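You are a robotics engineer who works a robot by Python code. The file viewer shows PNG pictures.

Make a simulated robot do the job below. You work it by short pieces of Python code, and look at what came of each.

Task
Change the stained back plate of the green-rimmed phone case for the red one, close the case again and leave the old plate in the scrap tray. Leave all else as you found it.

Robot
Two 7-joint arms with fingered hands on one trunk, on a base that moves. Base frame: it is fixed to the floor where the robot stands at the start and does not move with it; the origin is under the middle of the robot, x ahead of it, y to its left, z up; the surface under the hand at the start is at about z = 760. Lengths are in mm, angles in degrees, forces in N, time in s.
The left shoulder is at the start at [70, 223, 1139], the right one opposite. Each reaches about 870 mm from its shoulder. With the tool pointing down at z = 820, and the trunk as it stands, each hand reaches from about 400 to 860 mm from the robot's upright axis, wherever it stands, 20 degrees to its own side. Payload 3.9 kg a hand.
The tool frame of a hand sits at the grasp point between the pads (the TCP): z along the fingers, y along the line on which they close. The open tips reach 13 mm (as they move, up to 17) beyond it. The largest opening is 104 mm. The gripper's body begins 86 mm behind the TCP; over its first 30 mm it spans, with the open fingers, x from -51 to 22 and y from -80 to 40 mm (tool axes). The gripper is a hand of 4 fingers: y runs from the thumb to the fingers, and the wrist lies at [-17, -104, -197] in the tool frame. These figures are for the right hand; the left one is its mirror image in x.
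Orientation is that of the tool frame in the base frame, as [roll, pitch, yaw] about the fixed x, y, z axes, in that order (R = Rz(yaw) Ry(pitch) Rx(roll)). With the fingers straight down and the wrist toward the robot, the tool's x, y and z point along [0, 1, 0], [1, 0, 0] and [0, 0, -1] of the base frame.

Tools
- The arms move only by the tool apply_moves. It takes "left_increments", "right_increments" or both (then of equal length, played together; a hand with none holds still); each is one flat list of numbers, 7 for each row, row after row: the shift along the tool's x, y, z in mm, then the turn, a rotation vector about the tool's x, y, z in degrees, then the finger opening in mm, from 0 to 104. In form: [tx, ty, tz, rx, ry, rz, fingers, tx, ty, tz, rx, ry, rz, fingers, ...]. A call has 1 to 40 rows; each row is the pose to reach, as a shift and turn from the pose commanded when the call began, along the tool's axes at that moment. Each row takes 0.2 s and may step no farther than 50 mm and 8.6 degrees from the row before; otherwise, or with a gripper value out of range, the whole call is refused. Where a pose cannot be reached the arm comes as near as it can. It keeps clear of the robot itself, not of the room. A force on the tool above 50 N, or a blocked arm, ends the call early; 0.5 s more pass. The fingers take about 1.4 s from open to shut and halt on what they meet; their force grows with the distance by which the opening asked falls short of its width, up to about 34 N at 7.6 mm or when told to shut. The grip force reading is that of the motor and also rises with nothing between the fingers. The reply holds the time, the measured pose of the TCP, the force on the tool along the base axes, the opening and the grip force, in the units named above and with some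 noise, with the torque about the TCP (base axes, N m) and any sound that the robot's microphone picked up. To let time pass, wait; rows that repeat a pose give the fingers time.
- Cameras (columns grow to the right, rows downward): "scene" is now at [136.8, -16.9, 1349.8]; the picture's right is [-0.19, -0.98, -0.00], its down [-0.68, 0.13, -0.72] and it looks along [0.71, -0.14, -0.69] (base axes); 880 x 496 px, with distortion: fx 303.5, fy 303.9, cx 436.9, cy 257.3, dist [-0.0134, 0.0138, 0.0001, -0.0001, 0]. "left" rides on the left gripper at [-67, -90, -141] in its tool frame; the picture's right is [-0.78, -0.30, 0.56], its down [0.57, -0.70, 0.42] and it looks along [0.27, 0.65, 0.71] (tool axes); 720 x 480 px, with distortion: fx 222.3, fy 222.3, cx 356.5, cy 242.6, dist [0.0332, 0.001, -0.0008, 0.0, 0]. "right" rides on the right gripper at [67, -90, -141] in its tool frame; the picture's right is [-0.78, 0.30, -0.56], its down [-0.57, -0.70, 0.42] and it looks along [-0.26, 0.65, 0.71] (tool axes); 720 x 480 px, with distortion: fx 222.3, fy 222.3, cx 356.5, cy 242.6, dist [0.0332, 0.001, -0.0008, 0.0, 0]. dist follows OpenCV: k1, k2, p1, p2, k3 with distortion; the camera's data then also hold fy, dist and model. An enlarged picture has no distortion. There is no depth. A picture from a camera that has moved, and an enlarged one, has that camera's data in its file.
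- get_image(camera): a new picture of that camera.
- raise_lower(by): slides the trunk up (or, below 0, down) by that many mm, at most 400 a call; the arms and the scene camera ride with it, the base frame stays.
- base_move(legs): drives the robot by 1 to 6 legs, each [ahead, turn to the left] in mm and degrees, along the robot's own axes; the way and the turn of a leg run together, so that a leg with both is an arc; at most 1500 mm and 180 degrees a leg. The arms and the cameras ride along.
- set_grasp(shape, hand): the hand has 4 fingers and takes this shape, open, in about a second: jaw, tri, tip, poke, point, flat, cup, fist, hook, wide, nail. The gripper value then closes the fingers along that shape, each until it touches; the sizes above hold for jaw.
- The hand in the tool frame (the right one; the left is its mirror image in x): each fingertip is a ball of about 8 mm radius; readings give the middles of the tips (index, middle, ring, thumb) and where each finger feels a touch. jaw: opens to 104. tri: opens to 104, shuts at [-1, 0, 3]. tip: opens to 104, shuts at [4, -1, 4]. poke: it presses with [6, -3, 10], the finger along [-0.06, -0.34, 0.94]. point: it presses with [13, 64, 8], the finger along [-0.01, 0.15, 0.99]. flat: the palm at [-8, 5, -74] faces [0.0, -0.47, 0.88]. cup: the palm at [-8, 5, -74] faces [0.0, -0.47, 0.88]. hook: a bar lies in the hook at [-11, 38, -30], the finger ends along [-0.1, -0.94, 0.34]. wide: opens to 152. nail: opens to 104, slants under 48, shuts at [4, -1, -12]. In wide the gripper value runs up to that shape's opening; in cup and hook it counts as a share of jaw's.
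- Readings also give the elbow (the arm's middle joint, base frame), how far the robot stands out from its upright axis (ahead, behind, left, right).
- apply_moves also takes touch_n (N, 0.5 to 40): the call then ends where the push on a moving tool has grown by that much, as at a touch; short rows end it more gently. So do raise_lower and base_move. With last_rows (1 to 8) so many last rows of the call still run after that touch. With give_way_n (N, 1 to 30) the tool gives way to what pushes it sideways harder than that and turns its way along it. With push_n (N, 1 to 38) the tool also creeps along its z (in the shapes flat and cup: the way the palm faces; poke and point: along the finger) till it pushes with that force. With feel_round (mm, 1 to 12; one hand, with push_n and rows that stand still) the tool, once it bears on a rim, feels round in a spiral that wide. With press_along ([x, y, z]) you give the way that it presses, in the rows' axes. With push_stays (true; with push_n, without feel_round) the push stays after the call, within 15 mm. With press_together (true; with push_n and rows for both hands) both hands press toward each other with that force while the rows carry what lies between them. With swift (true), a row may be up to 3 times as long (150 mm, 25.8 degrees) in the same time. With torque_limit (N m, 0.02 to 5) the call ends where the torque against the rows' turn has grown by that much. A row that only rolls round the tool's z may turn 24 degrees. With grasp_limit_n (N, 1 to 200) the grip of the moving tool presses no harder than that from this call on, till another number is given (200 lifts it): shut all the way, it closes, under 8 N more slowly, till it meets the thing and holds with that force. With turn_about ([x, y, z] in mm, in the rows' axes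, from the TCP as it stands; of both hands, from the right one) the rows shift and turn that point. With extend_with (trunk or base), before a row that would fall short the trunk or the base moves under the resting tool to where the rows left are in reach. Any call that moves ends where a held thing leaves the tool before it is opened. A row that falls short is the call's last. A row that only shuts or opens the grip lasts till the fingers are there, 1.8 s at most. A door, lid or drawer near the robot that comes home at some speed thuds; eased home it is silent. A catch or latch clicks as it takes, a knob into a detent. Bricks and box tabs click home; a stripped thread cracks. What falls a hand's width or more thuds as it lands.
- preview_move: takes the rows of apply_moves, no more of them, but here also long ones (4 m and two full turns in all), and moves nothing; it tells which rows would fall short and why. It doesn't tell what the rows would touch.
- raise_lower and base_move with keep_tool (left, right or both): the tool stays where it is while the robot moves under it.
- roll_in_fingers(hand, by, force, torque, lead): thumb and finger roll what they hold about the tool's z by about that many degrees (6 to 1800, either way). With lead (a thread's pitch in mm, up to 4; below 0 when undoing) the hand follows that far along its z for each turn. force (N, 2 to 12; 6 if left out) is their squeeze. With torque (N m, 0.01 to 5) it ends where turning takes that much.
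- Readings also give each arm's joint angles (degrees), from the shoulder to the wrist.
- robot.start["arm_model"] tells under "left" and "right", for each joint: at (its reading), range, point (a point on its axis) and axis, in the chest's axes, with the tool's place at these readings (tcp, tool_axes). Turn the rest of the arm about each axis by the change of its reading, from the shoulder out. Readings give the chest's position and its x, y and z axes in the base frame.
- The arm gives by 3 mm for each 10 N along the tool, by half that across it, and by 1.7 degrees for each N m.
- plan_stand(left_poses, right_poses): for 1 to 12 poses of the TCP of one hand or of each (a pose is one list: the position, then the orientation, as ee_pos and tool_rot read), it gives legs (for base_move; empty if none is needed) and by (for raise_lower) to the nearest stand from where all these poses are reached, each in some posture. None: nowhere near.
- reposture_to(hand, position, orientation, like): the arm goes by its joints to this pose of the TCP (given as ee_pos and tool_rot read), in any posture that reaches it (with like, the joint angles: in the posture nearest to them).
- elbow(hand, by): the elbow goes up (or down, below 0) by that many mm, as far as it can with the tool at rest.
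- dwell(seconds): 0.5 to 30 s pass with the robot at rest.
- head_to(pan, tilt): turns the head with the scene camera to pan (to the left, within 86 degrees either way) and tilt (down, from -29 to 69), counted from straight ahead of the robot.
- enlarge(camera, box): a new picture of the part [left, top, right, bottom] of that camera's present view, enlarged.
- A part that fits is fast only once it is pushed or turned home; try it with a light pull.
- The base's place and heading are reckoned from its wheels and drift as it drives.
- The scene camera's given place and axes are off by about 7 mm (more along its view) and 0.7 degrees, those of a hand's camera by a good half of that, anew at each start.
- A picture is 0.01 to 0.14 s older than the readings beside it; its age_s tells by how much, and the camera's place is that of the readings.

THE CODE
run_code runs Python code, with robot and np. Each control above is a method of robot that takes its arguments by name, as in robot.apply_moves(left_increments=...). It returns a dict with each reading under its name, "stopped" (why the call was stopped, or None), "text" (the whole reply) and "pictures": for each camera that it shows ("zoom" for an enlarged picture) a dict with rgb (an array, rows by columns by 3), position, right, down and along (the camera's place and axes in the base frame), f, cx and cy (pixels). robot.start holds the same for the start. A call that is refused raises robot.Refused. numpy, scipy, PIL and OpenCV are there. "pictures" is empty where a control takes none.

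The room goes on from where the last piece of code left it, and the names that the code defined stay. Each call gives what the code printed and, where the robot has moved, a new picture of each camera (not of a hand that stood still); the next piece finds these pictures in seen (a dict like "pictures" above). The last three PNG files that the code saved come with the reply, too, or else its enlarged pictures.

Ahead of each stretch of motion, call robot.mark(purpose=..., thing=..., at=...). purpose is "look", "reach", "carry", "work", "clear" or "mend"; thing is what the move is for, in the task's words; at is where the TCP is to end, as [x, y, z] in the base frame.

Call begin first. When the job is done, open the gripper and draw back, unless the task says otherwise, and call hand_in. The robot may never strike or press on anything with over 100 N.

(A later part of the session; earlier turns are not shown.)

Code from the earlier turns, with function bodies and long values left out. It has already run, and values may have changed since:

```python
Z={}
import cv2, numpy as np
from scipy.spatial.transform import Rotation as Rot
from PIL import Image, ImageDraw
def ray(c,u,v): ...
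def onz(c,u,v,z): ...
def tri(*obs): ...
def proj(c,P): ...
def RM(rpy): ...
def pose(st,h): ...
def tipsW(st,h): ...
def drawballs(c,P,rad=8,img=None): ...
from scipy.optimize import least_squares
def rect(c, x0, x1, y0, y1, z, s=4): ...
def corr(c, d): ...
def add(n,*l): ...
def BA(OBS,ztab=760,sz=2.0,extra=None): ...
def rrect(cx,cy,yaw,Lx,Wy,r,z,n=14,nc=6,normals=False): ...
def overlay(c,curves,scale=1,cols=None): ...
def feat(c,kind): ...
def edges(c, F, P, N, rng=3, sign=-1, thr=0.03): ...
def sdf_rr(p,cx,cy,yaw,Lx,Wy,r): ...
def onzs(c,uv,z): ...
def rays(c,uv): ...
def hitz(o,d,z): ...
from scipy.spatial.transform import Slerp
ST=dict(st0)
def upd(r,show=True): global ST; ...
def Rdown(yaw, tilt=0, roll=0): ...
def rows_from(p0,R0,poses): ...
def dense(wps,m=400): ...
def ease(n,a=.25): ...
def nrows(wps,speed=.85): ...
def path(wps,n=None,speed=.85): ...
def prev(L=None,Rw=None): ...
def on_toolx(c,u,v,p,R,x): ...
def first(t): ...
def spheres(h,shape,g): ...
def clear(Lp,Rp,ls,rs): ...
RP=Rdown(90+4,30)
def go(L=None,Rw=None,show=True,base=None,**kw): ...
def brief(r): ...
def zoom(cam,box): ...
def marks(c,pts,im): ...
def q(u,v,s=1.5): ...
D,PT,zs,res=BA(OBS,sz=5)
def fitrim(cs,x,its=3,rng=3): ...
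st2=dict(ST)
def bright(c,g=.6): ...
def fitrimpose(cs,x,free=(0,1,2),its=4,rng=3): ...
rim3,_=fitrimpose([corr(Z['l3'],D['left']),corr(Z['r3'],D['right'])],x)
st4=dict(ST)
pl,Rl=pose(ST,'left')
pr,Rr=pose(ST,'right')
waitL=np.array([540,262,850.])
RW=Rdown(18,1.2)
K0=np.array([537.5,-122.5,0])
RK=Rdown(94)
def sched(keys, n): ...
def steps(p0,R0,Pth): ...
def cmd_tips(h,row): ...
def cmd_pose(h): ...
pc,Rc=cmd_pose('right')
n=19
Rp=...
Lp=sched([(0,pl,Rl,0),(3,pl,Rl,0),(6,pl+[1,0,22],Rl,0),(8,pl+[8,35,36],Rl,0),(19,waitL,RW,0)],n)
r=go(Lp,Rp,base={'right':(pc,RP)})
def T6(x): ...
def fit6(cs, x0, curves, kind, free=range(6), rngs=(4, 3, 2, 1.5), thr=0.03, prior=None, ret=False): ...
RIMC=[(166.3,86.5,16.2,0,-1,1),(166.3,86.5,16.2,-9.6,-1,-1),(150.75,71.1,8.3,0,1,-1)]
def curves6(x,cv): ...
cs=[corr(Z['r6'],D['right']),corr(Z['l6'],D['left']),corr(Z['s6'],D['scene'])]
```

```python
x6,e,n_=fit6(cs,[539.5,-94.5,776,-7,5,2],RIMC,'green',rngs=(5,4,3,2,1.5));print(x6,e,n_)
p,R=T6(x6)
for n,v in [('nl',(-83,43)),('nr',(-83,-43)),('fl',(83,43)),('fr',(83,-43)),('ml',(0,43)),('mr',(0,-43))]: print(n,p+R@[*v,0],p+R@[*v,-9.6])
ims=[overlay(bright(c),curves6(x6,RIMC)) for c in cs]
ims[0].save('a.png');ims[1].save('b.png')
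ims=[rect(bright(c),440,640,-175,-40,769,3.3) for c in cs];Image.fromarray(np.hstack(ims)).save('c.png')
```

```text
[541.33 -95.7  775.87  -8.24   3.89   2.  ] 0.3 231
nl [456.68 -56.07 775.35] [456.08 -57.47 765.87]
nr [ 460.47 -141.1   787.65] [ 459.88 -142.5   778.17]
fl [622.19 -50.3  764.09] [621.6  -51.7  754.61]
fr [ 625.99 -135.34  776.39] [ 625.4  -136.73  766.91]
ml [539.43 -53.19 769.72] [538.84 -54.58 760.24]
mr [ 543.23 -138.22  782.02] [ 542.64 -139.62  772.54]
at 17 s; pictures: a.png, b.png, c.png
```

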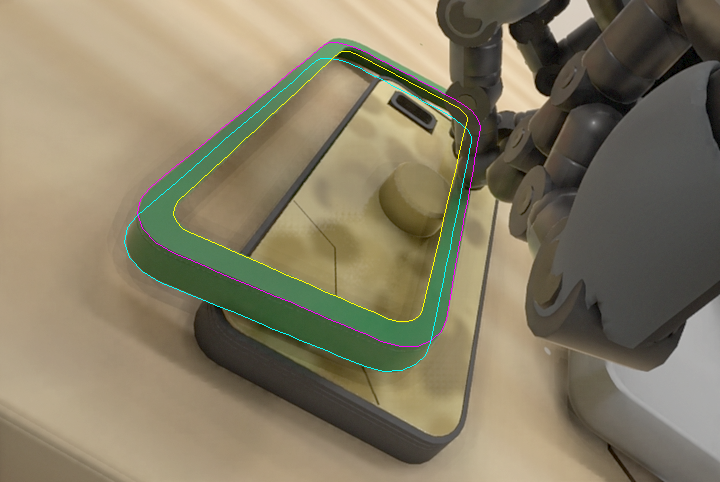

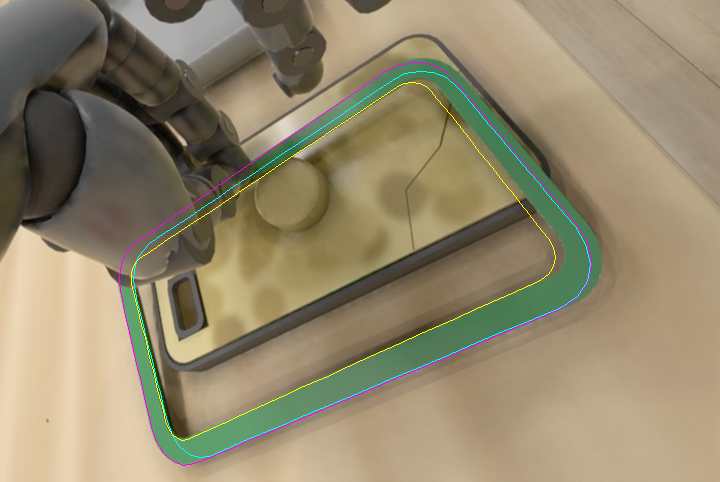

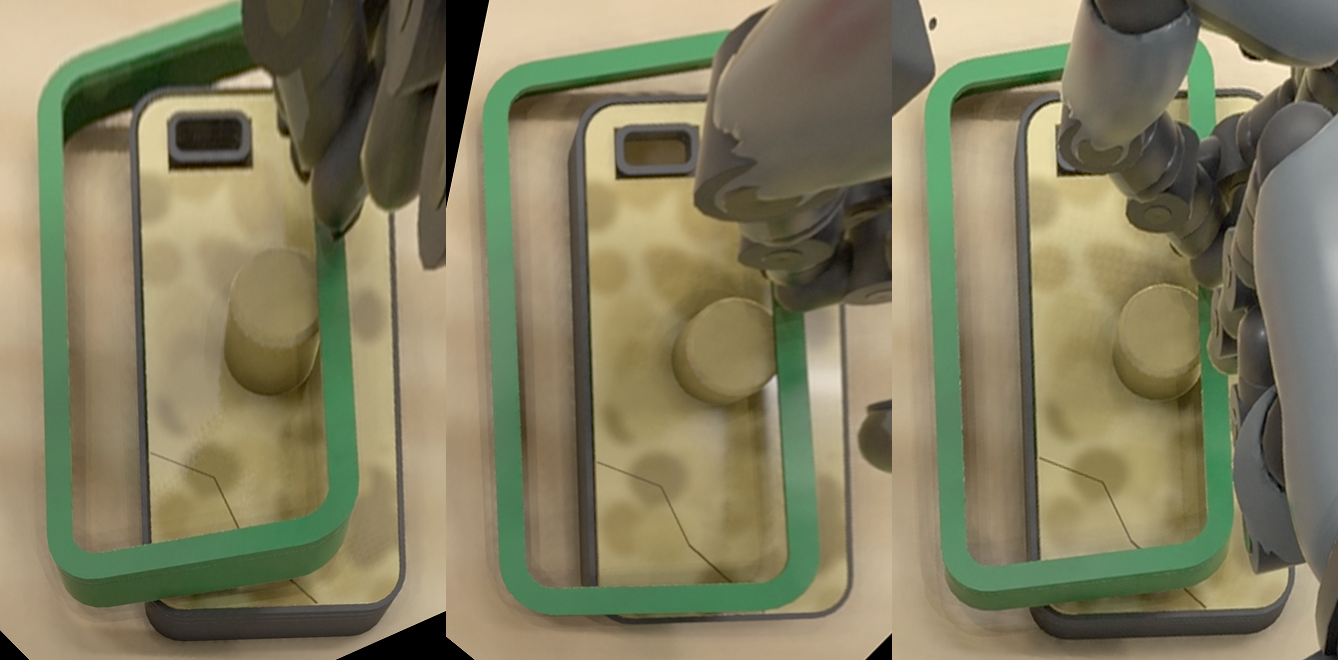

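```python
Z['r6_red']=zoom('right',[20,120,240,230]);Z['s6_red']=zoom('scene',[320,280,430,360]);Z['l6w']=zoom('left',[200,330,420,480]);Z['s6_far']=zoom('scene',[380,230,500,300])
def patch(c,P,h,s=6):
    g=rect(c,P[0]-h,P[0]+h,P[1]-h,P[1]+h,P[2],s).astype(np.float32)
    g=np.log(g.mean(2)+10);return cv2.GaussianBlur(g,(0,0),1.2)-cv2.GaussianBlur(g,(0,0),9)
def match(cref,Pref,c,P,h=5,srch=5,s=6):
    uv=proj(c,P)[0];H,W=c['rgb'].shape[:2]
    if (P-c['position'])@c['along']<0 or not(15<uv[0]<W-15 and 15<uv[1]<H-15): return None
    T=patch(cref,Pref,h,s);I=patch(c,P,h+srch,s);M=cv2.matchTemplate(I,T,cv2.TM_CCOEFF_NORMED)
    i,j=np.unravel_index(M.argmax(),M.shape)
    if i in(0,M.shape[0]-1) or j in(0,M.shape[1]-1): return None
    di=(M[i-1,j]-M[i+1,j])/(2*(M[i-1,j]-2*M[i,j]+M[i+1,j]));dj=(M[i,j-1]-M[i,j+1])/(2*(M[i,j-1]-2*M[i,j]+M[i,j+1]))
    Q=P+[srch-(i+di)/s,srch-(j+dj)/s,0];return proj(c,Q)[0],float(M[i,j]),Q-P
camof=lambda k:{'s':'scene','l':'left','r':'right'}[k[0]]
REF={'p_cr1':'l_near','p_cr2':'l_near','p_c1':'s_case','p_c2':'s_case','p_c3':'s_case','p_c4':'s_case','t_gr':'s_case','t_red':'s_case','t_wh':'s_case','t_big':'s_case','t_w2':'s_case','r_f0':'l_red','r_f1':'l_red','r_f2':'l_red','r_f3':'r_red','r_f4':'l_red'}
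EP={'s_case':0,'l_case':0,'r_case':0,'l_near':0,'l_far':0,'r_near':0,'r_far':0,'l_red':0,'r_red':0,'r_tray':0,'r_tips':0,'l_tips':0,'s_tray':0,'l1':1,'r1':1,'r1_red':1,'s1_red':1,'l2':2,'r2':2,'r2b':2,'l6':6,'r6':6,'r6b':6,'s6':6,'r6_red':6,'s6_red':6,'l6w':6,'s6_far':6}
PT0={k:v.copy() for k,v in PT.items()}
OB2=[]
def collect(keys,verbose=True):
  for k in keys:
    ep=EP[k];c=corr(Z[k],D[camof(k)]);got=[]
    for n,rk in REF.items():
        if n not in PT0: continue
        cref=corr(Z[rk],D0[camof(rk)]);P=PT[n] if n in PT else PT0[n]
        if n.startswith('p_') and ep>6: continue
        if n.startswith('p_') and ep>=3: P=P+[0,1,0]
        m=match(cref,PT0[n],c,P,h=3.5 if n.startswith('p_c') and 'cr' not in n else 5)
        if m and m[1]>.8: OB2.append((camof(k),k,ep,n,*m[0]));got.append('%s %.2f %s'%(n,m[1],m[2][:2].round(1)))
    if verbose: print(k,got)
D0={k:v.copy() for k,v in D.items()}
collect(EP)
```

```text
s_case ['p_cr1 0.94 [0.1 0.1]', 'p_cr2 0.98 [0.1 0.1]', 'p_c1 0.96 [0. 0.]', 'p_c2 0.95 [-0.  0.]', 'p_c3 0.99 [0. 0.]', 'p_c4 0.99 [ 0. -0.]', 't_wh 0.96 [0. 0.]', 't_big 0.99 [-0. -0.]', 't_w2 0.99 [-0.  0.]']
l_case ['p_cr1 0.94 [0.1 0. ]', 'p_cr2 0.98 [0.1 0.1]', 'p_c1 0.93 [ 0.1 -0.2]', 'p_c2 0.91 [ 0.2 -0.2]', 'p_c3 0.98 [ 0.3 -0.2]', 'p_c4 0.97 [ 0.4 -0.2]', 't_wh 0.90 [ 0.1 -0.3]']
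r_case ['p_cr1 0.96 [-0.2  0.2]', 'p_cr2 0.99 [-0.2  0.2]', 'p_c1 0.88 [-0. -0.]', 'p_c2 0.86 [-0.2  0. ]', 'p_c3 0.96 [-0.   0.2]', 'p_c4 0.95 [-0.3  0.1]']
l_near ['p_cr1 0.96 [-0. -0.]', 'p_cr2 1.00 [-0.  0.]']
l_far ['p_c1 0.94 [ 0.  -0.2]', 'p_c2 0.90 [ 0.1 -0.3]', 'p_c3 0.98 [ 0.  -0.2]', 'p_c4 0.95 [ 0.1 -0.2]']
r_near ['p_cr1 0.96 [-0.2  0.1]', 'p_cr2 0.98 [-0.1  0.1]']
r_far ['p_c1 0.86 [ 0.1 -0. ]', 'p_c2 0.84 [-0.  -0.1]', 'p_c3 0.91 [-0.1 -0. ]', 'p_c4 0.95 [-0.3  0. ]']
l_red ['r_f0 0.99 [-0.  0.]', 'r_f1 0.99 [-0.  0.]', 'r_f2 0.99 [0. 0.]', 'r_f3 0.96 [ 0.1 -0.2]', 'r_f4 0.99 [-0. -0.]']
r_red ['r_f0 0.96 [-0.1  0.2]', 'r_f1 0.97 [-0.1  0.2]', 'r_f2 0.97 [-0.1  0.1]', 'r_f3 0.99 [-0.  0.]']
r_tray ['p_c2 0.86 [-0.2  0.1]', 'p_c3 0.96 [0.  0.2]', 't_red 0.97 [-0.  -0.2]']
r_tips ['t_w2 0.97 [-0.1 -0.2]']
l_tips ['p_cr1 0.87 [ 0.2 -0. ]', 'r_f0 0.86 [0.3 0.1]', 'r_f1 0.87 [0.3 0.1]', 'r_f2 0.88 [0.2 0. ]', 'r_f4 0.86 [0.2 0.1]']
s_tray ['p_cr1 0.86 [0.3 0.2]', 'p_cr2 0.92 [0.5 0.4]', 'p_c2 0.91 [0.2 0.3]', 'p_c3 0.95 [0.5 0.3]', 't_red 0.92 [0.5 0.1]', 't_wh 0.92 [0.3 0. ]', 't_w2 0.95 [0.3 0.1]']
l1 ['p_cr1 0.92 [-0.2 -0.1]', 'p_cr2 0.98 [-0.3 -0.2]', 'p_c1 0.93 [-0.1 -0.5]', 't_wh 0.91 [-0.2 -0.4]']
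r1 ['p_cr2 0.98 [-0.3  0.1]', 'p_c3 0.89 [0.3 0.4]', 'p_c4 0.86 [ 0.1 -0.1]']
r1_red ['r_f0 0.97 [0.2 0.2]', 'r_f1 0.97 [0.1 0.1]', 'r_f2 0.98 [-0.  0.]', 'r_f4 0.97 [0.  0.1]']
s1_red ['p_c3 0.98 [-0.1 -0.1]', 'r_f1 0.98 [-0.  0.]', 'r_f2 0.97 [-0.1 -0. ]', 'r_f4 0.97 [-0.1 -0. ]']
l2 ['p_cr1 0.89 [ 0.4 -0.5]', 'p_cr2 0.98 [ 0.3 -0.5]', 'p_c1 0.92 [ 0.6 -0.9]', 'p_c4 0.97 [ 0.7 -0.9]']
r2 ['p_c4 0.87 [-2.  -0.3]']
r2b ['p_cr2 0.98 [-1.3  0. ]', 'p_c3 0.82 [-0.9  0.2]']
l6 []
r6 ['p_cr1 0.92 [-2.8  2.6]', 'p_c3 0.85 [-2.6 -0.8]', 'p_c4 0.91 [-2.  -1.2]']
r6b ['p_c3 0.80 [-3.5 -1.3]', 'p_c4 0.85 [-2.8 -1.1]']
s6 ['p_cr1 0.95 [-4.3  3.6]', 'p_c4 0.98 [-4.  -0.1]', 'r_f1 0.98 [0.  0.1]', 'r_f2 0.98 [0.  0.1]']
r6_red ['r_f0 0.98 [ 1.8 -0.7]', 'r_f1 0.97 [ 1.8 -0.7]', 'r_f2 0.98 [ 1.7 -0.8]', 'r_f3 0.84 [ 2.1 -0.8]', 'r_f4 0.97 [ 1.8 -0.7]']
s6_red ['p_c4 0.98 [-4.1 -0.2]', 'r_f1 0.97 [-0.1  0.1]', 'r_f2 0.98 [-0.1  0. ]', 'r_f4 0.98 [-0.1 -0. ]']
l6w ['p_c1 0.94 [-4.9 -1.7]']
s6_far []
at 17 s; pictures: 108_zoom.png, 109_zoom.png, 110_zoom.png
```

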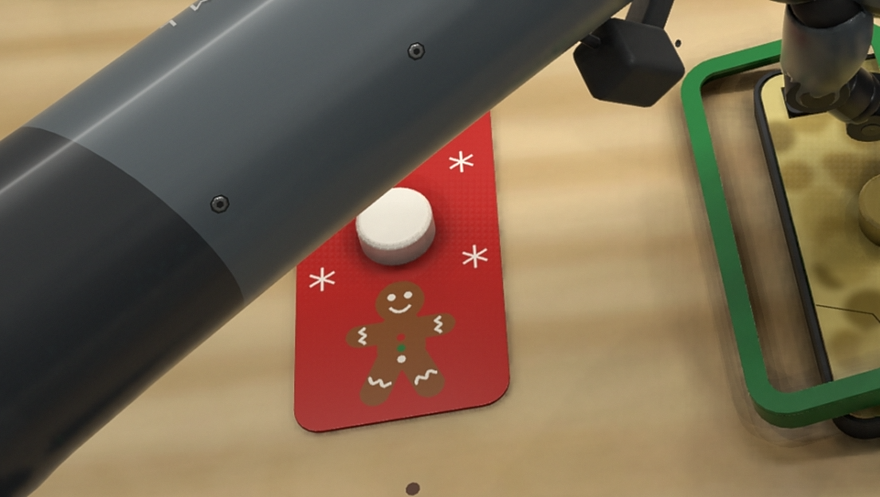

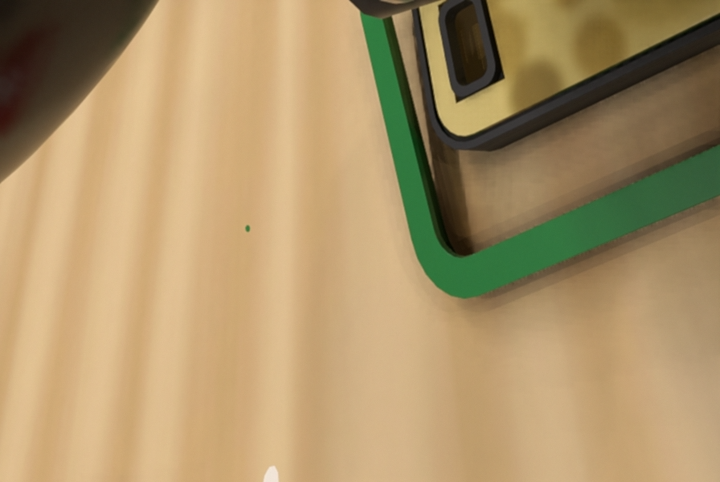

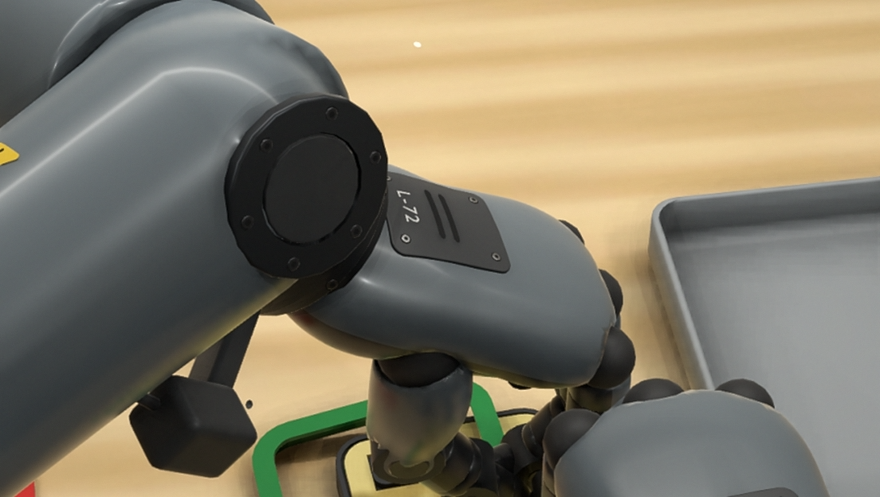

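```python
def shiftcam(c,d):
    o=dict(c);o['position']=np.array(c['position'])+d;return o
cS=corr(Z['s6'],D['scene'])
PB={}
for n,off in [('p_cr1',(-4.3,4.6)),('p_c4',(-4,.9)),('p_c1',(-4,.3))]:
    for k in ('s6','l6','r6'):
        m=match(corr(Z[REF[n]],D[camof(REF[n])]),PT0[n],corr(Z[k],D[camof(k)]),PT0[n]+[*off,0],h=3.5 if n!='p_cr1' else 5)
        print(n,k,None if m is None else (round(m[1],2),m[2]))
cs=[shiftcam(corr(Z['r6'],D['right']),[-1.7,.9,0]),shiftcam(corr(Z['l6'],D['left']),[1,1,0]),cS]
x6,e,n_=fit6(cs,x6,RIMC,'green',rngs=(4,3,2,1.5));print(x6,e,n_)
p,R=T6(x6)
for xx in (-40,-30,-20,-10,0): print(xx,p+R@[xx,43.2,0],p+R@[xx,-43.2,0])
ims=[overlay(bright(c),curves6(x6,RIMC)) for c in cs]
ims[0].save('a.png');ims[1].save('b.png');ims[2].save('c.png')
```

```text
p_cr1 s6 (0.93, array([-0.07,  0.04,  0.  ]))
p_cr1 l6 (0.9, array([-1.42, -1.38,  0.  ]))
p_cr1 r6 (0.92, array([ 1.43, -0.95,  0.  ]))
p_c4 s6 (0.98, array([-0.01,  0.02,  0.  ]))
p_c4 l6 (0.98, array([-0.99, -1.38,  0.  ]))
p_c4 r6 (0.91, array([ 2.03, -1.13,  0.  ]))
p_c1 s6 (0.6, array([-0.07,  0.27,  0.  ]))
p_c1 l6 (0.95, array([-0.94, -1.19,  0.  ]))
p_c1 r6 (0.62, array([ 2.18, -0.86,  0.  ]))
[540.28 -94.88 776.94  -8.29   2.76   1.88] 0.1 258
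-40 [498.64 -53.47 772.65] [ 502.04 -138.9   785.09]
-30 [508.63 -53.14 772.17] [ 512.03 -138.57  784.61]
-20 [518.61 -52.82 771.69] [ 522.01 -138.25  784.13]
-10 [528.59 -52.49 771.2 ] [ 531.99 -137.92  783.65]
0 [538.58 -52.16 770.72] [ 541.97 -137.59  783.17]
at 17 s; pictures: a.png, b.png, c.png
```

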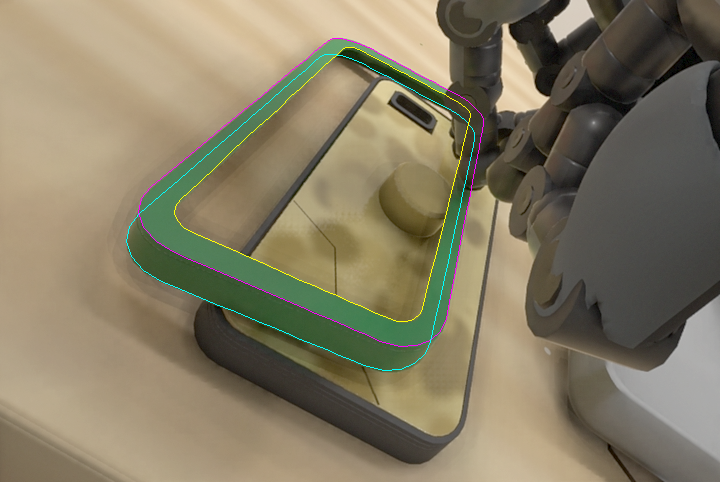

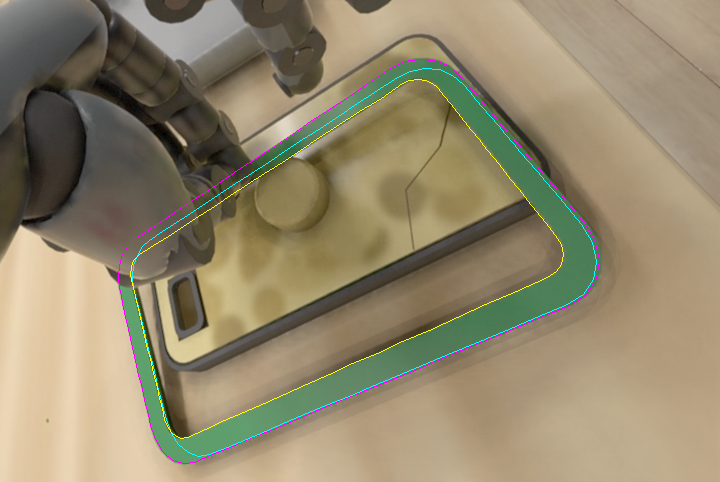

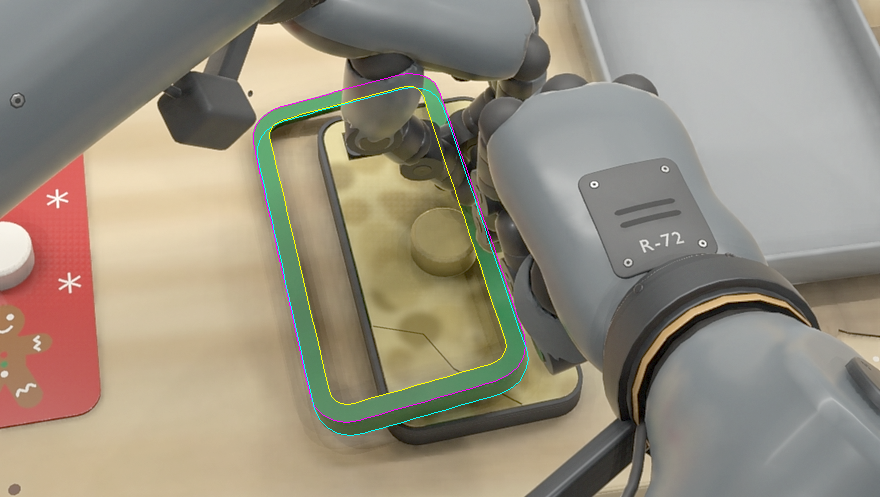

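```python
for k,st in (('r4b',st4),('r2',st2)):
    c=bright(corr(Z[k],D['right']));im=overlay(c,[rrect(*rim3[:6],rim3[6]),rrect(*rim3[:6],rim3[7])],1.5);d=ImageDraw.Draw(im)
    t=tipsW(st,'left')[3]
    for dy in (-8,0,8):
        qq=proj(c,[t+[0,dy,z] for z in np.arange(-10,31,5)])*1.5;d.line([tuple(v) for v in qq],fill=(255,255,0))
        for v in qq: d.ellipse([v[0]-2,v[1]-2,v[0]+2,v[1]+2],fill=(255,0,0))
    im.crop((100,0,800,560)).save('a.png' if k=='r4b' else 'b.png')
```

```text
at 17 s; pictures: a.png, b.png
```

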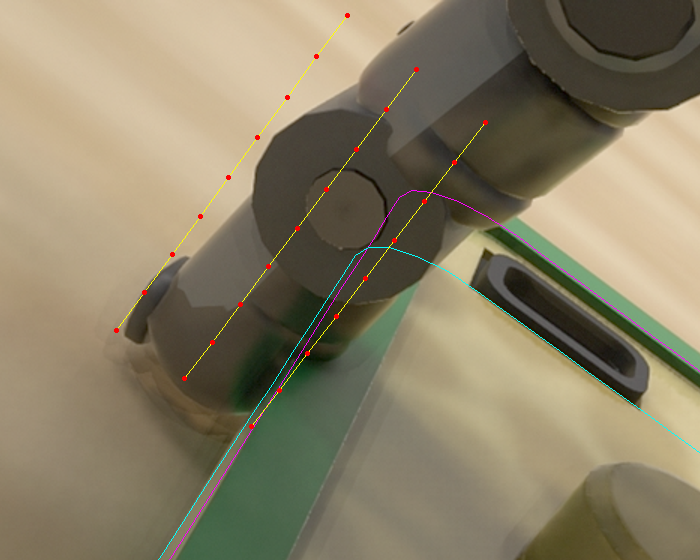

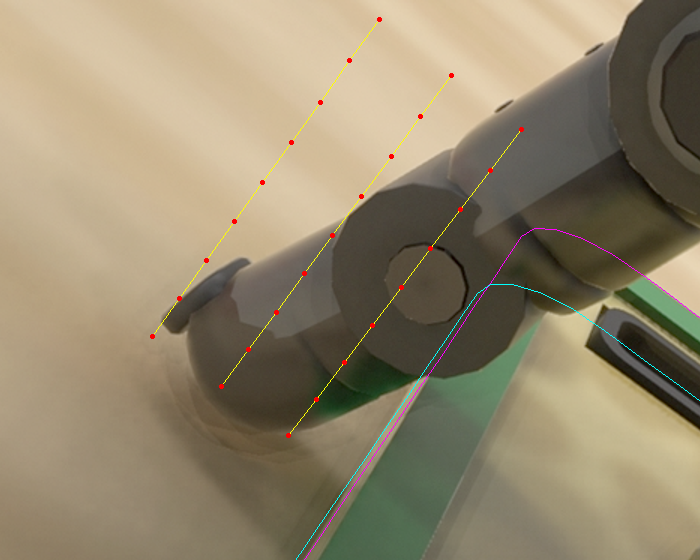

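```python
p6,R6=T6(x6)
RG=R6@np.diag([1,-1,-1.]);pG=p6+R6@[-36,0,-1.0]
print(pG,Rot.from_matrix(RG).as_euler('xyz',degrees=True))
pl,Rl=pose(ST,'left');pr,Rr=pose(ST,'right')
parkR=np.array([478,-262,858.]);RPk=Rdown(98,8)
n=11
Rp=sched([(0,pr,Rr,0),(3,pr+[-16,-32,16],Rdown(95,27),0),(9,parkR,RPk,0)],n)
Rmid=Slerp([0,1],Rot.from_matrix([Rl,RG]))(.35).as_matrix()
Lp=sched([(0,pl,Rl,10),(2,pl+[0,0,9],Rl,35),(5,pl+[-8,12,14],Rmid,80),(7,pl+[-26,26,12],RG,97),(11,pG-RG[:,2]*16,RG,97)],n)
print(steps(pl,Rl,Lp),steps(pr,Rr,Rp),clear(Lp,Rp,'tri','poke'));t=prev(Lp,Rp);print(t)
if t.startswith('every'):
    robot.mark(purpose='mend',thing='green rim that slipped onto the case',at=[float(v) for v in pG])
    r=go(Lp,Rp);print(r['stopped'])
```

```text
[504.29 -96.2  777.69] [171.71   2.76   1.88]
(np.float64(11.6), np.float64(2.9)) (np.float64(20.7), np.float64(4.4)) [22.   29.11 36.04 38.31 44.41 58.73 74.07 86.19 91.59 92.52 93.05]
every row is in reach
left fingertips at the last pose, as now bent (base frame): [[495.0, -102.0, 793.0], [513.0, -91.0, 796.0], [535.0, -79.0, 856.0], [500.0, -95.0, 799.0]]
right fingertips at the last pose, as now bent (base frame): [[476.0, -255.0, 855.0], [469.0, -274.0, 902.0], [467.0, -294.0, 910.0], [468.0, -256.0, 897.0]]
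time: 20.6
left_ee_pos: [502.4, -94.5, 796.6]
left_tool_rot: [171.6, 2.8, 2.0]
left_contact_force: [0.3, -0.2, 0.0]
left_wrist_torque: [0.02, -0.01, -0.02]
left_grip_width: 94.1
left_grip_force: 0.2
left_fingertips: [[-12.4, 56.1, 3.7], [11.1, 56.2, 4.0], [30.5, -6.5, -53.9], [0.5, -56.7, 2.0]]
left_joint angles: [37.3, 21.6, -44.6, 97.0, 68.0, -66.5, -31.4]
right_ee_pos: [477.2, -261.1, 857.4]
right_tool_rot: [172.0, 0.0, 97.9]
right_contact_force: [0.8, 0.1, 0.6]
right_wrist_torque: [-0.02, 0.0, 0.02]
right_grip_width: 0.0
right_grip_force: 0.0
right_fingertips: [[7.5, -0.6, 2.8], [-10.3, -3.7, -44.8], [-30.0, -6.9, -54.3], [7.2, -3.9, -40.4]]
right_joint angles: [-11.7, 45.1, -9.1, 138.3, 22.9, -68.1, 29.0]
left joints allow a turn about the tool's z of: [150.0, -100.0]
right joints allow a turn about the tool's z of: [90.0, -230.0]
chest position: [0.5, -0.1, 1139.1]
None
at 21 s; pictures: scene, right, left
```

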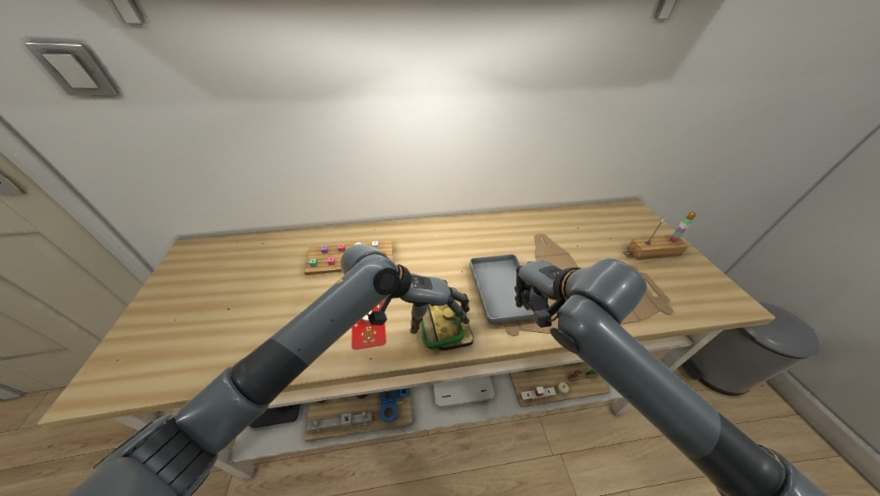

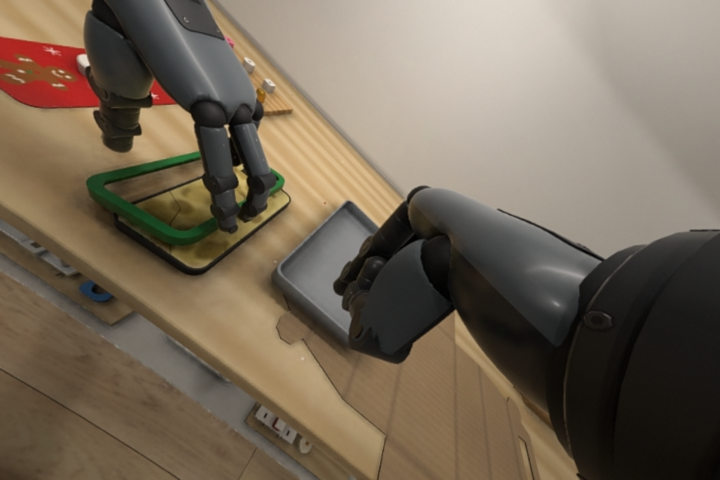

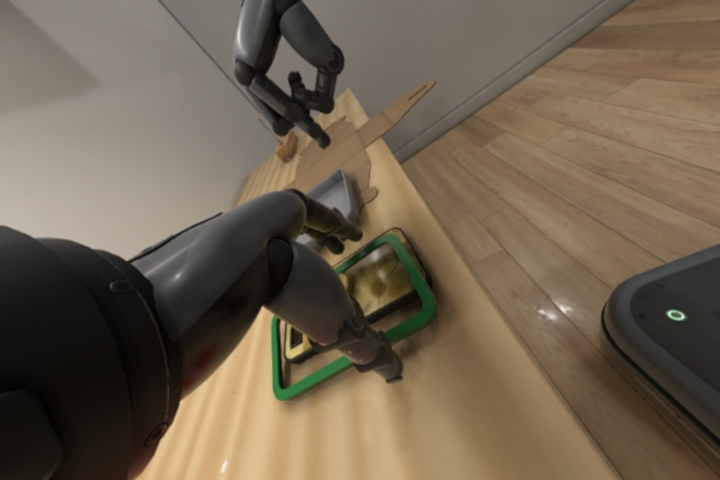

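```python
st7=dict(ST)
Z['l7']=zoom('left',[255,200,465,410]);Z['s7']=zoom('scene',[390,280,500,360]);Z['r7']=zoom('right',[75,120,305,285])
cs=[corr(Z['r7'],D['right']),corr(Z['l7'],D['left']),corr(Z['s7'],D['scene'])]
for c in cs: print(fit6([c],x6,RIMC,'green',free=(0,1,5)))
T=tipsW(ST,'left')[[0,1,3]];print((T-p6)@R6)
for c,fn in zip(cs,'abc'): drawballs(c,T,img=overlay(bright(c),curves6(x6,RIMC))).save(fn+'.png')
```

```text
(array([540.31, -96.39, 776.94,  -8.29,   2.76,   1.65]), 0.1, 100)
(array([540.33, -98.03, 776.94,  -8.29,   2.76,   1.67]), 0.46, 101)
(array([540.51, -95.96, 776.94,  -8.29,   2.76,   1.44]), 0.11, 57)
[[-51.02 -57.1   14.28]
 [-27.52 -57.15  13.97]
 [-38.37  55.73  15.74]]
at 21 s; pictures: a.png, b.png, c.png
```

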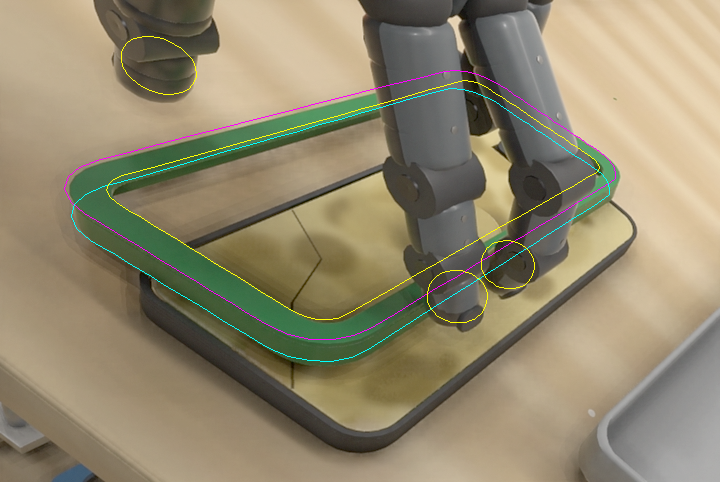

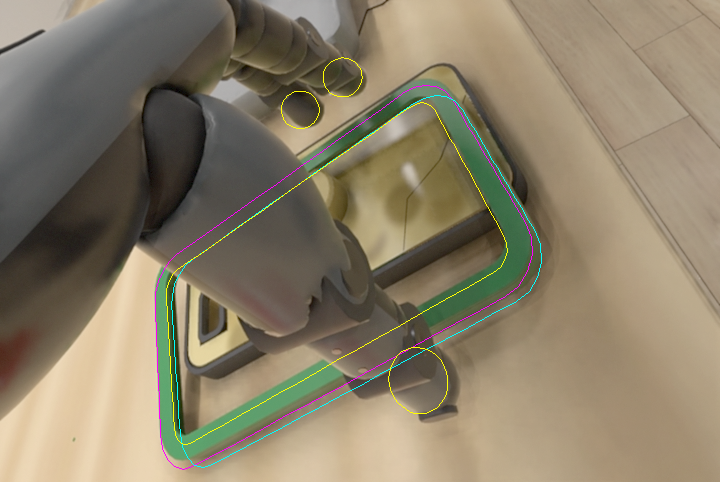

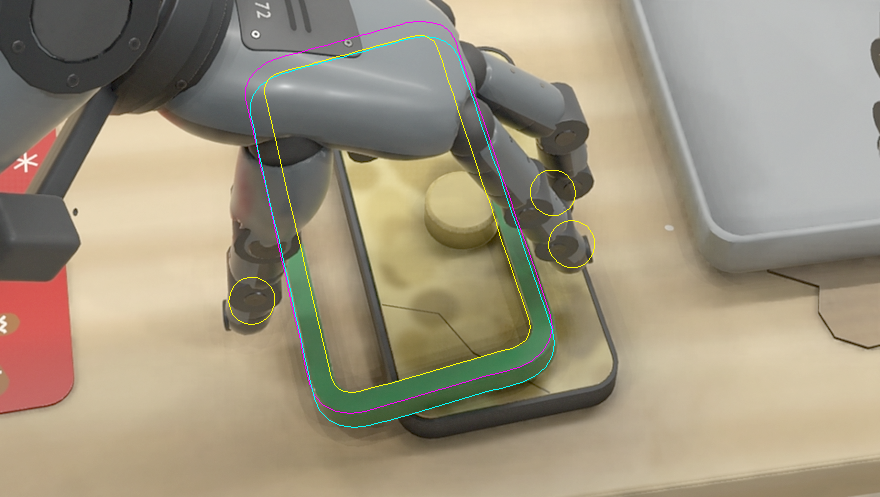

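```python
PB={'p_cr1':PT0['p_cr1']+[-4.35,4.65,0],'p_c4':PT0['p_c4']+[-4,.9,0],'p_c1':PT0['p_c1']+[-4,.5,0],'p_cr2':PT0['p_cr2']+[-4.7,5.4,0]}
def marksoff(k,PTS,cam=None,v=True):
    out=[]
    for n,P in PTS.items():
        m=match(corr(Z[REF[n]],D0[camof(REF[n])]),PT0[n],corr(Z[k],D[cam or camof(k)]),P,h=3.5 if n in('p_c1','p_c2','p_c3','p_c4') else 5)
        if m and m[1]>.8: out.append(m[2]); 
        if v and m and m[1]>.8: print(k,n,round(m[1],2),m[2])
    return np.median(out,axis=0) if out else np.zeros(3)
allp={**PB,**{n:PT0[n] for n in ('t_wh','t_gr','r_f2')}}
offs=[marksoff(k,allp) for k in ('r7','l7','s7')]
cs=[shiftcam(c,-o) for c,o in zip(cs,offs)]
x7,e,n_=fit6(cs,x6,RIMC,'green',rngs=(4,3,2,1.5));print(x7,e,n_)
p7,R7=T6(x7);print((T-p7)@R7)
for xx in (-40,-30,-20): print(xx,p7+R7@[xx,43.2,0],p7+R7@[xx,-43.2,0])
```

```text
r7 p_cr1 0.94 [-0.16 -1.32  0.  ]
r7 p_c4 0.96 [ 0.04 -1.6   0.  ]
r7 t_wh 0.9 [-0.42 -0.82  0.  ]
l7 p_cr1 0.82 [-0.43 -3.08  0.  ]
l7 p_c4 0.95 [ 0.57 -3.62  0.  ]
l7 p_c1 0.92 [ 0.5 -3.6  0. ]
l7 p_cr2 0.9 [-1.24 -3.62  0.  ]
s7 p_cr1 0.91 [ 0.07 -0.74  0.  ]
s7 t_wh 0.92 [-0.08 -0.02  0.  ]
[540.57 -94.99 776.96  -8.3    2.5    1.52] 0.23 260
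[[-50.87 -57.32  14.45]
 [-27.37 -57.21  14.06]
 [-38.98  55.6   15.86]]
-40 [499.21 -53.33 772.48] [ 502.03 -138.78  784.94]
-30 [509.2  -53.06 772.04] [ 512.02 -138.51  784.5 ]
-20 [519.19 -52.8  771.61] [ 522.   -138.25  784.06]
at 21 s; pictures: none, as the robot has not moved
```

```python
pl,Rl=pose(ST,'left');zt=Rl[:,2]
robot.mark(purpose='mend',thing='green rim that slipped onto the case',at=[float(v) for v in pl+19*zt])
r=go([(pl+d*zt+Rl[:,0]*2*min(1,d/10),Rl,96) for d in (5,10,14,17,18.5,20,21,20.2)],touch_n=1.8,last_rows=1);print(r['stopped'])
T=tipsW(ST,'left')[[0,1,3]];print(T,(T-p7)@R7)
Z['r8']=zoom('right',[75,120,305,285]);Z['s8']=zoom('scene',[390,280,500,360]);Z['l8']=zoom('left',[255,200,465,410])
for k,fn in zip(('r8','s8','l8'),'abc'): Image.fromarray(bright(Z[k])['rgb']).save(fn+'.png')
```

```text
time: 23.1
left_ee_pos: [504.1, -95.6, 778.7]
left_tool_rot: [171.6, 3.0, 2.1]
left_contact_force: [-0.2, 0.1, -0.8]
left_wrist_torque: [-0.01, -0.01, -0.01]
left_grip_width: 89.6
left_grip_force: 0.0
left_fingertips: [[-12.4, 56.1, 3.7], [11.1, 56.2, 4.0], [30.5, -6.5, -53.9], [-1.1, -55.8, 1.5]]
left_joint angles: [36.8, 20.6, -45.5, 94.5, 67.8, -65.0, -33.1]
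right_ee_pos: [477.2, -261.0, 857.4]
right_tool_rot: [172.0, 0.0, 97.9]
right_contact_force: [1.4, 0.2, 0.0]
right_wrist_torque: [0.0, 0.0, 0.0]
right_grip_width: 0.0
right_grip_force: 0.1
right_fingertips: [[7.5, -0.6, 2.8], [-10.3, -3.7, -44.8], [-30.0, -6.9, -54.3], [7.2, -3.9, -40.4]]
right_joint angles: [-11.7, 45.1, -9.1, 138.3, 22.9, -68.1, 29.0]
left joints allow a turn about the tool's z of: [150.0, -100.0]
a touch in row 6; it went on from row 8
chest position: [0.6, -0.0, 1139.1]
None
[[ 494.02 -152.05  783.88]
 [ 517.46 -151.33  782.37]
 [ 500.48  -40.71  769.14]] [[-48.31 -55.91  -3.29]
 [-24.81 -55.74  -3.76]
 [-38.25  56.12  -1.42]]
at 23 s; pictures: scene, left, a.png, b.png, c.png
```

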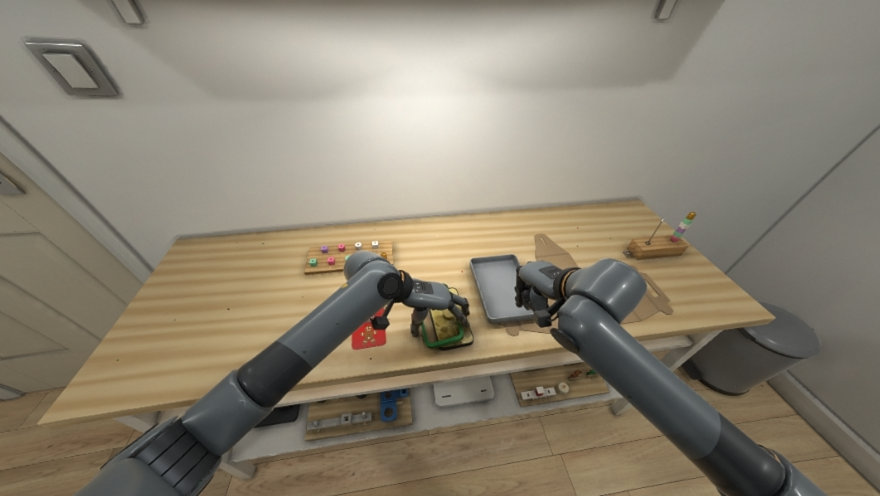

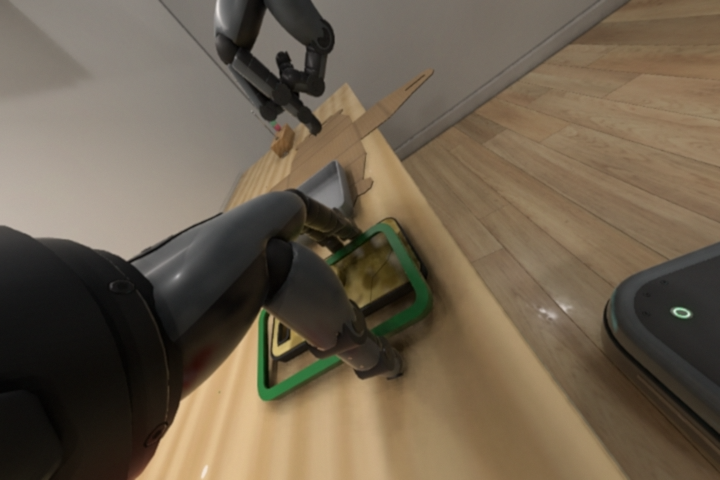

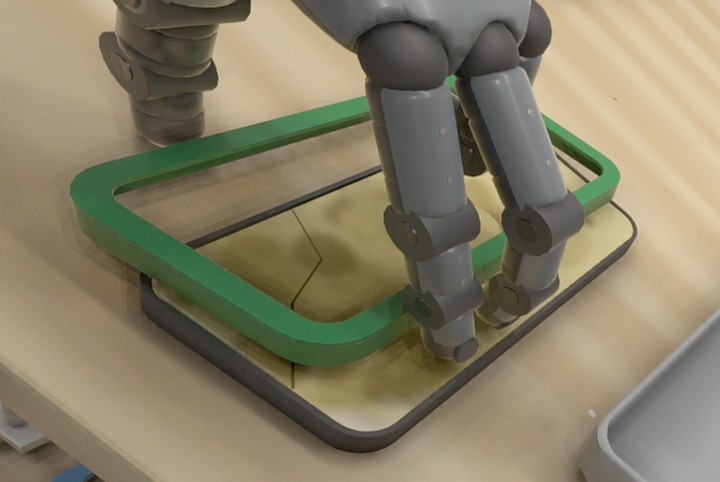

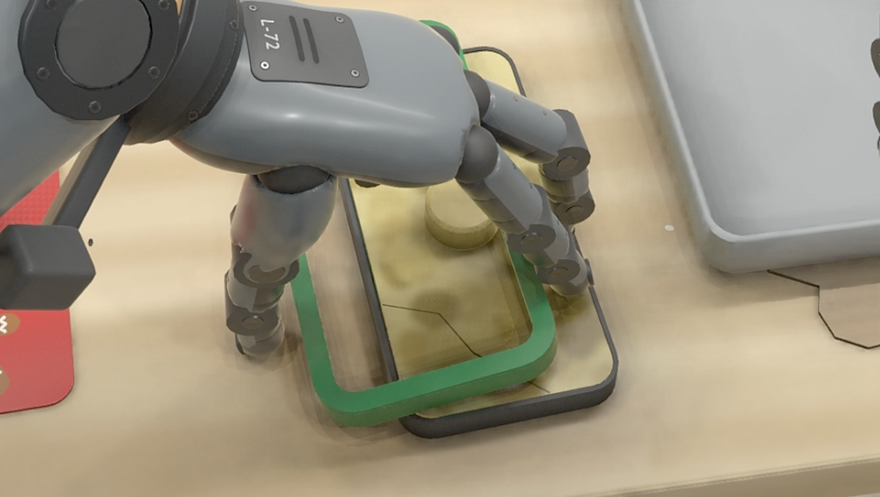

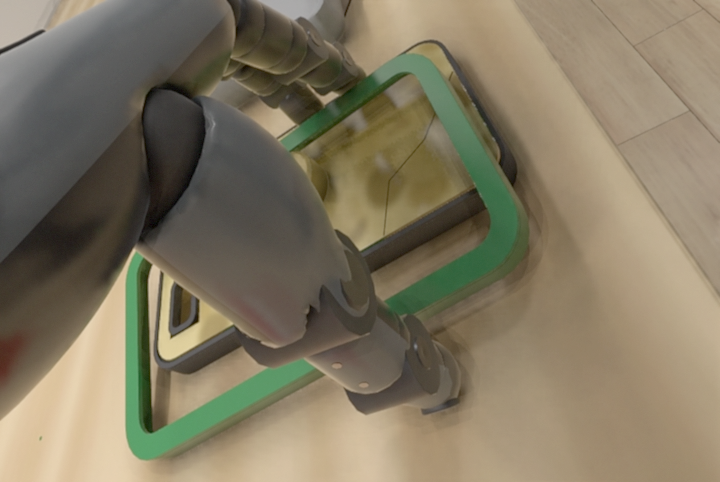

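```python
pl,Rl=pose(ST,'left')
r=go([(pl+Rl[:,1]*1.0,Rl,0),(pl+Rl[:,1]*1.5,Rl,0),(pl+Rl[:,1]*1.5,Rl,0),(pl+Rl[:,1]*1.5,Rl,0),(pl+Rl[:,1]*1.5,Rl,0)],grasp_limit_n=7);print(r['stopped'])
Z['r9']=zoom('right',[75,120,305,285]);Z['s9']=zoom('scene',[390,280,500,360]);Z['l9']=zoom('left',[255,200,465,410])
for k,fn in zip(('r9','s9','l9'),'abc'): Image.fromarray(bright(Z[k])['rgb']).save(fn+'.png')
```

```text
time: 24.6
left_ee_pos: [503.4, -95.9, 779.6]
left_tool_rot: [171.6, 2.8, 2.0]
left_contact_force: [0.0, -0.8, 0.7]
left_mean force: [-0.26, -0.1, 0.94]
left_wrist_torque: [0.05, 0.02, 0.01]
left_grip_width: 82.7
left_grip_force: 7.3
left_fingertips: [[-11.4, 49.4, 4.3], [11.5, 49.7, 4.3], [29.7, -6.8, -60.2], [-0.6, -49.1, 3.1]]
left_touch: [[-10.3, 44.0, -0.4], [10.7, 44.4, 3.7], -, [-1.7, -43.8, 1.0]]
left_joint angles: [37.0, 20.5, -45.6, 94.5, 67.6, -65.0, -32.9]
right_ee_pos: [477.2, -261.1, 857.4]
right_tool_rot: [172.0, 0.0, 97.9]
right_contact_force: [-0.6, 0.2, 0.3]
right_mean force: [-0.23, 0.21, 0.19]
right_wrist_torque: [-0.03, 0.03, -0.02]
right_grip_width: 0.0
right_grip_force: 0.0
right_fingertips: [[7.5, -0.6, 2.8], [-10.3, -3.7, -44.8], [-30.0, -6.9, -54.3], [7.2, -3.9, -40.4]]
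right_joint angles: [-11.7, 45.1, -9.1, 138.3, 22.9, -68.1, 29.0]
left joints allow a turn about the tool's z of: [150.0, -100.0]
chest position: [0.5, -0.1, 1139.1]
None
at 25 s; pictures: scene, left, a.png, b.png, c.png
```

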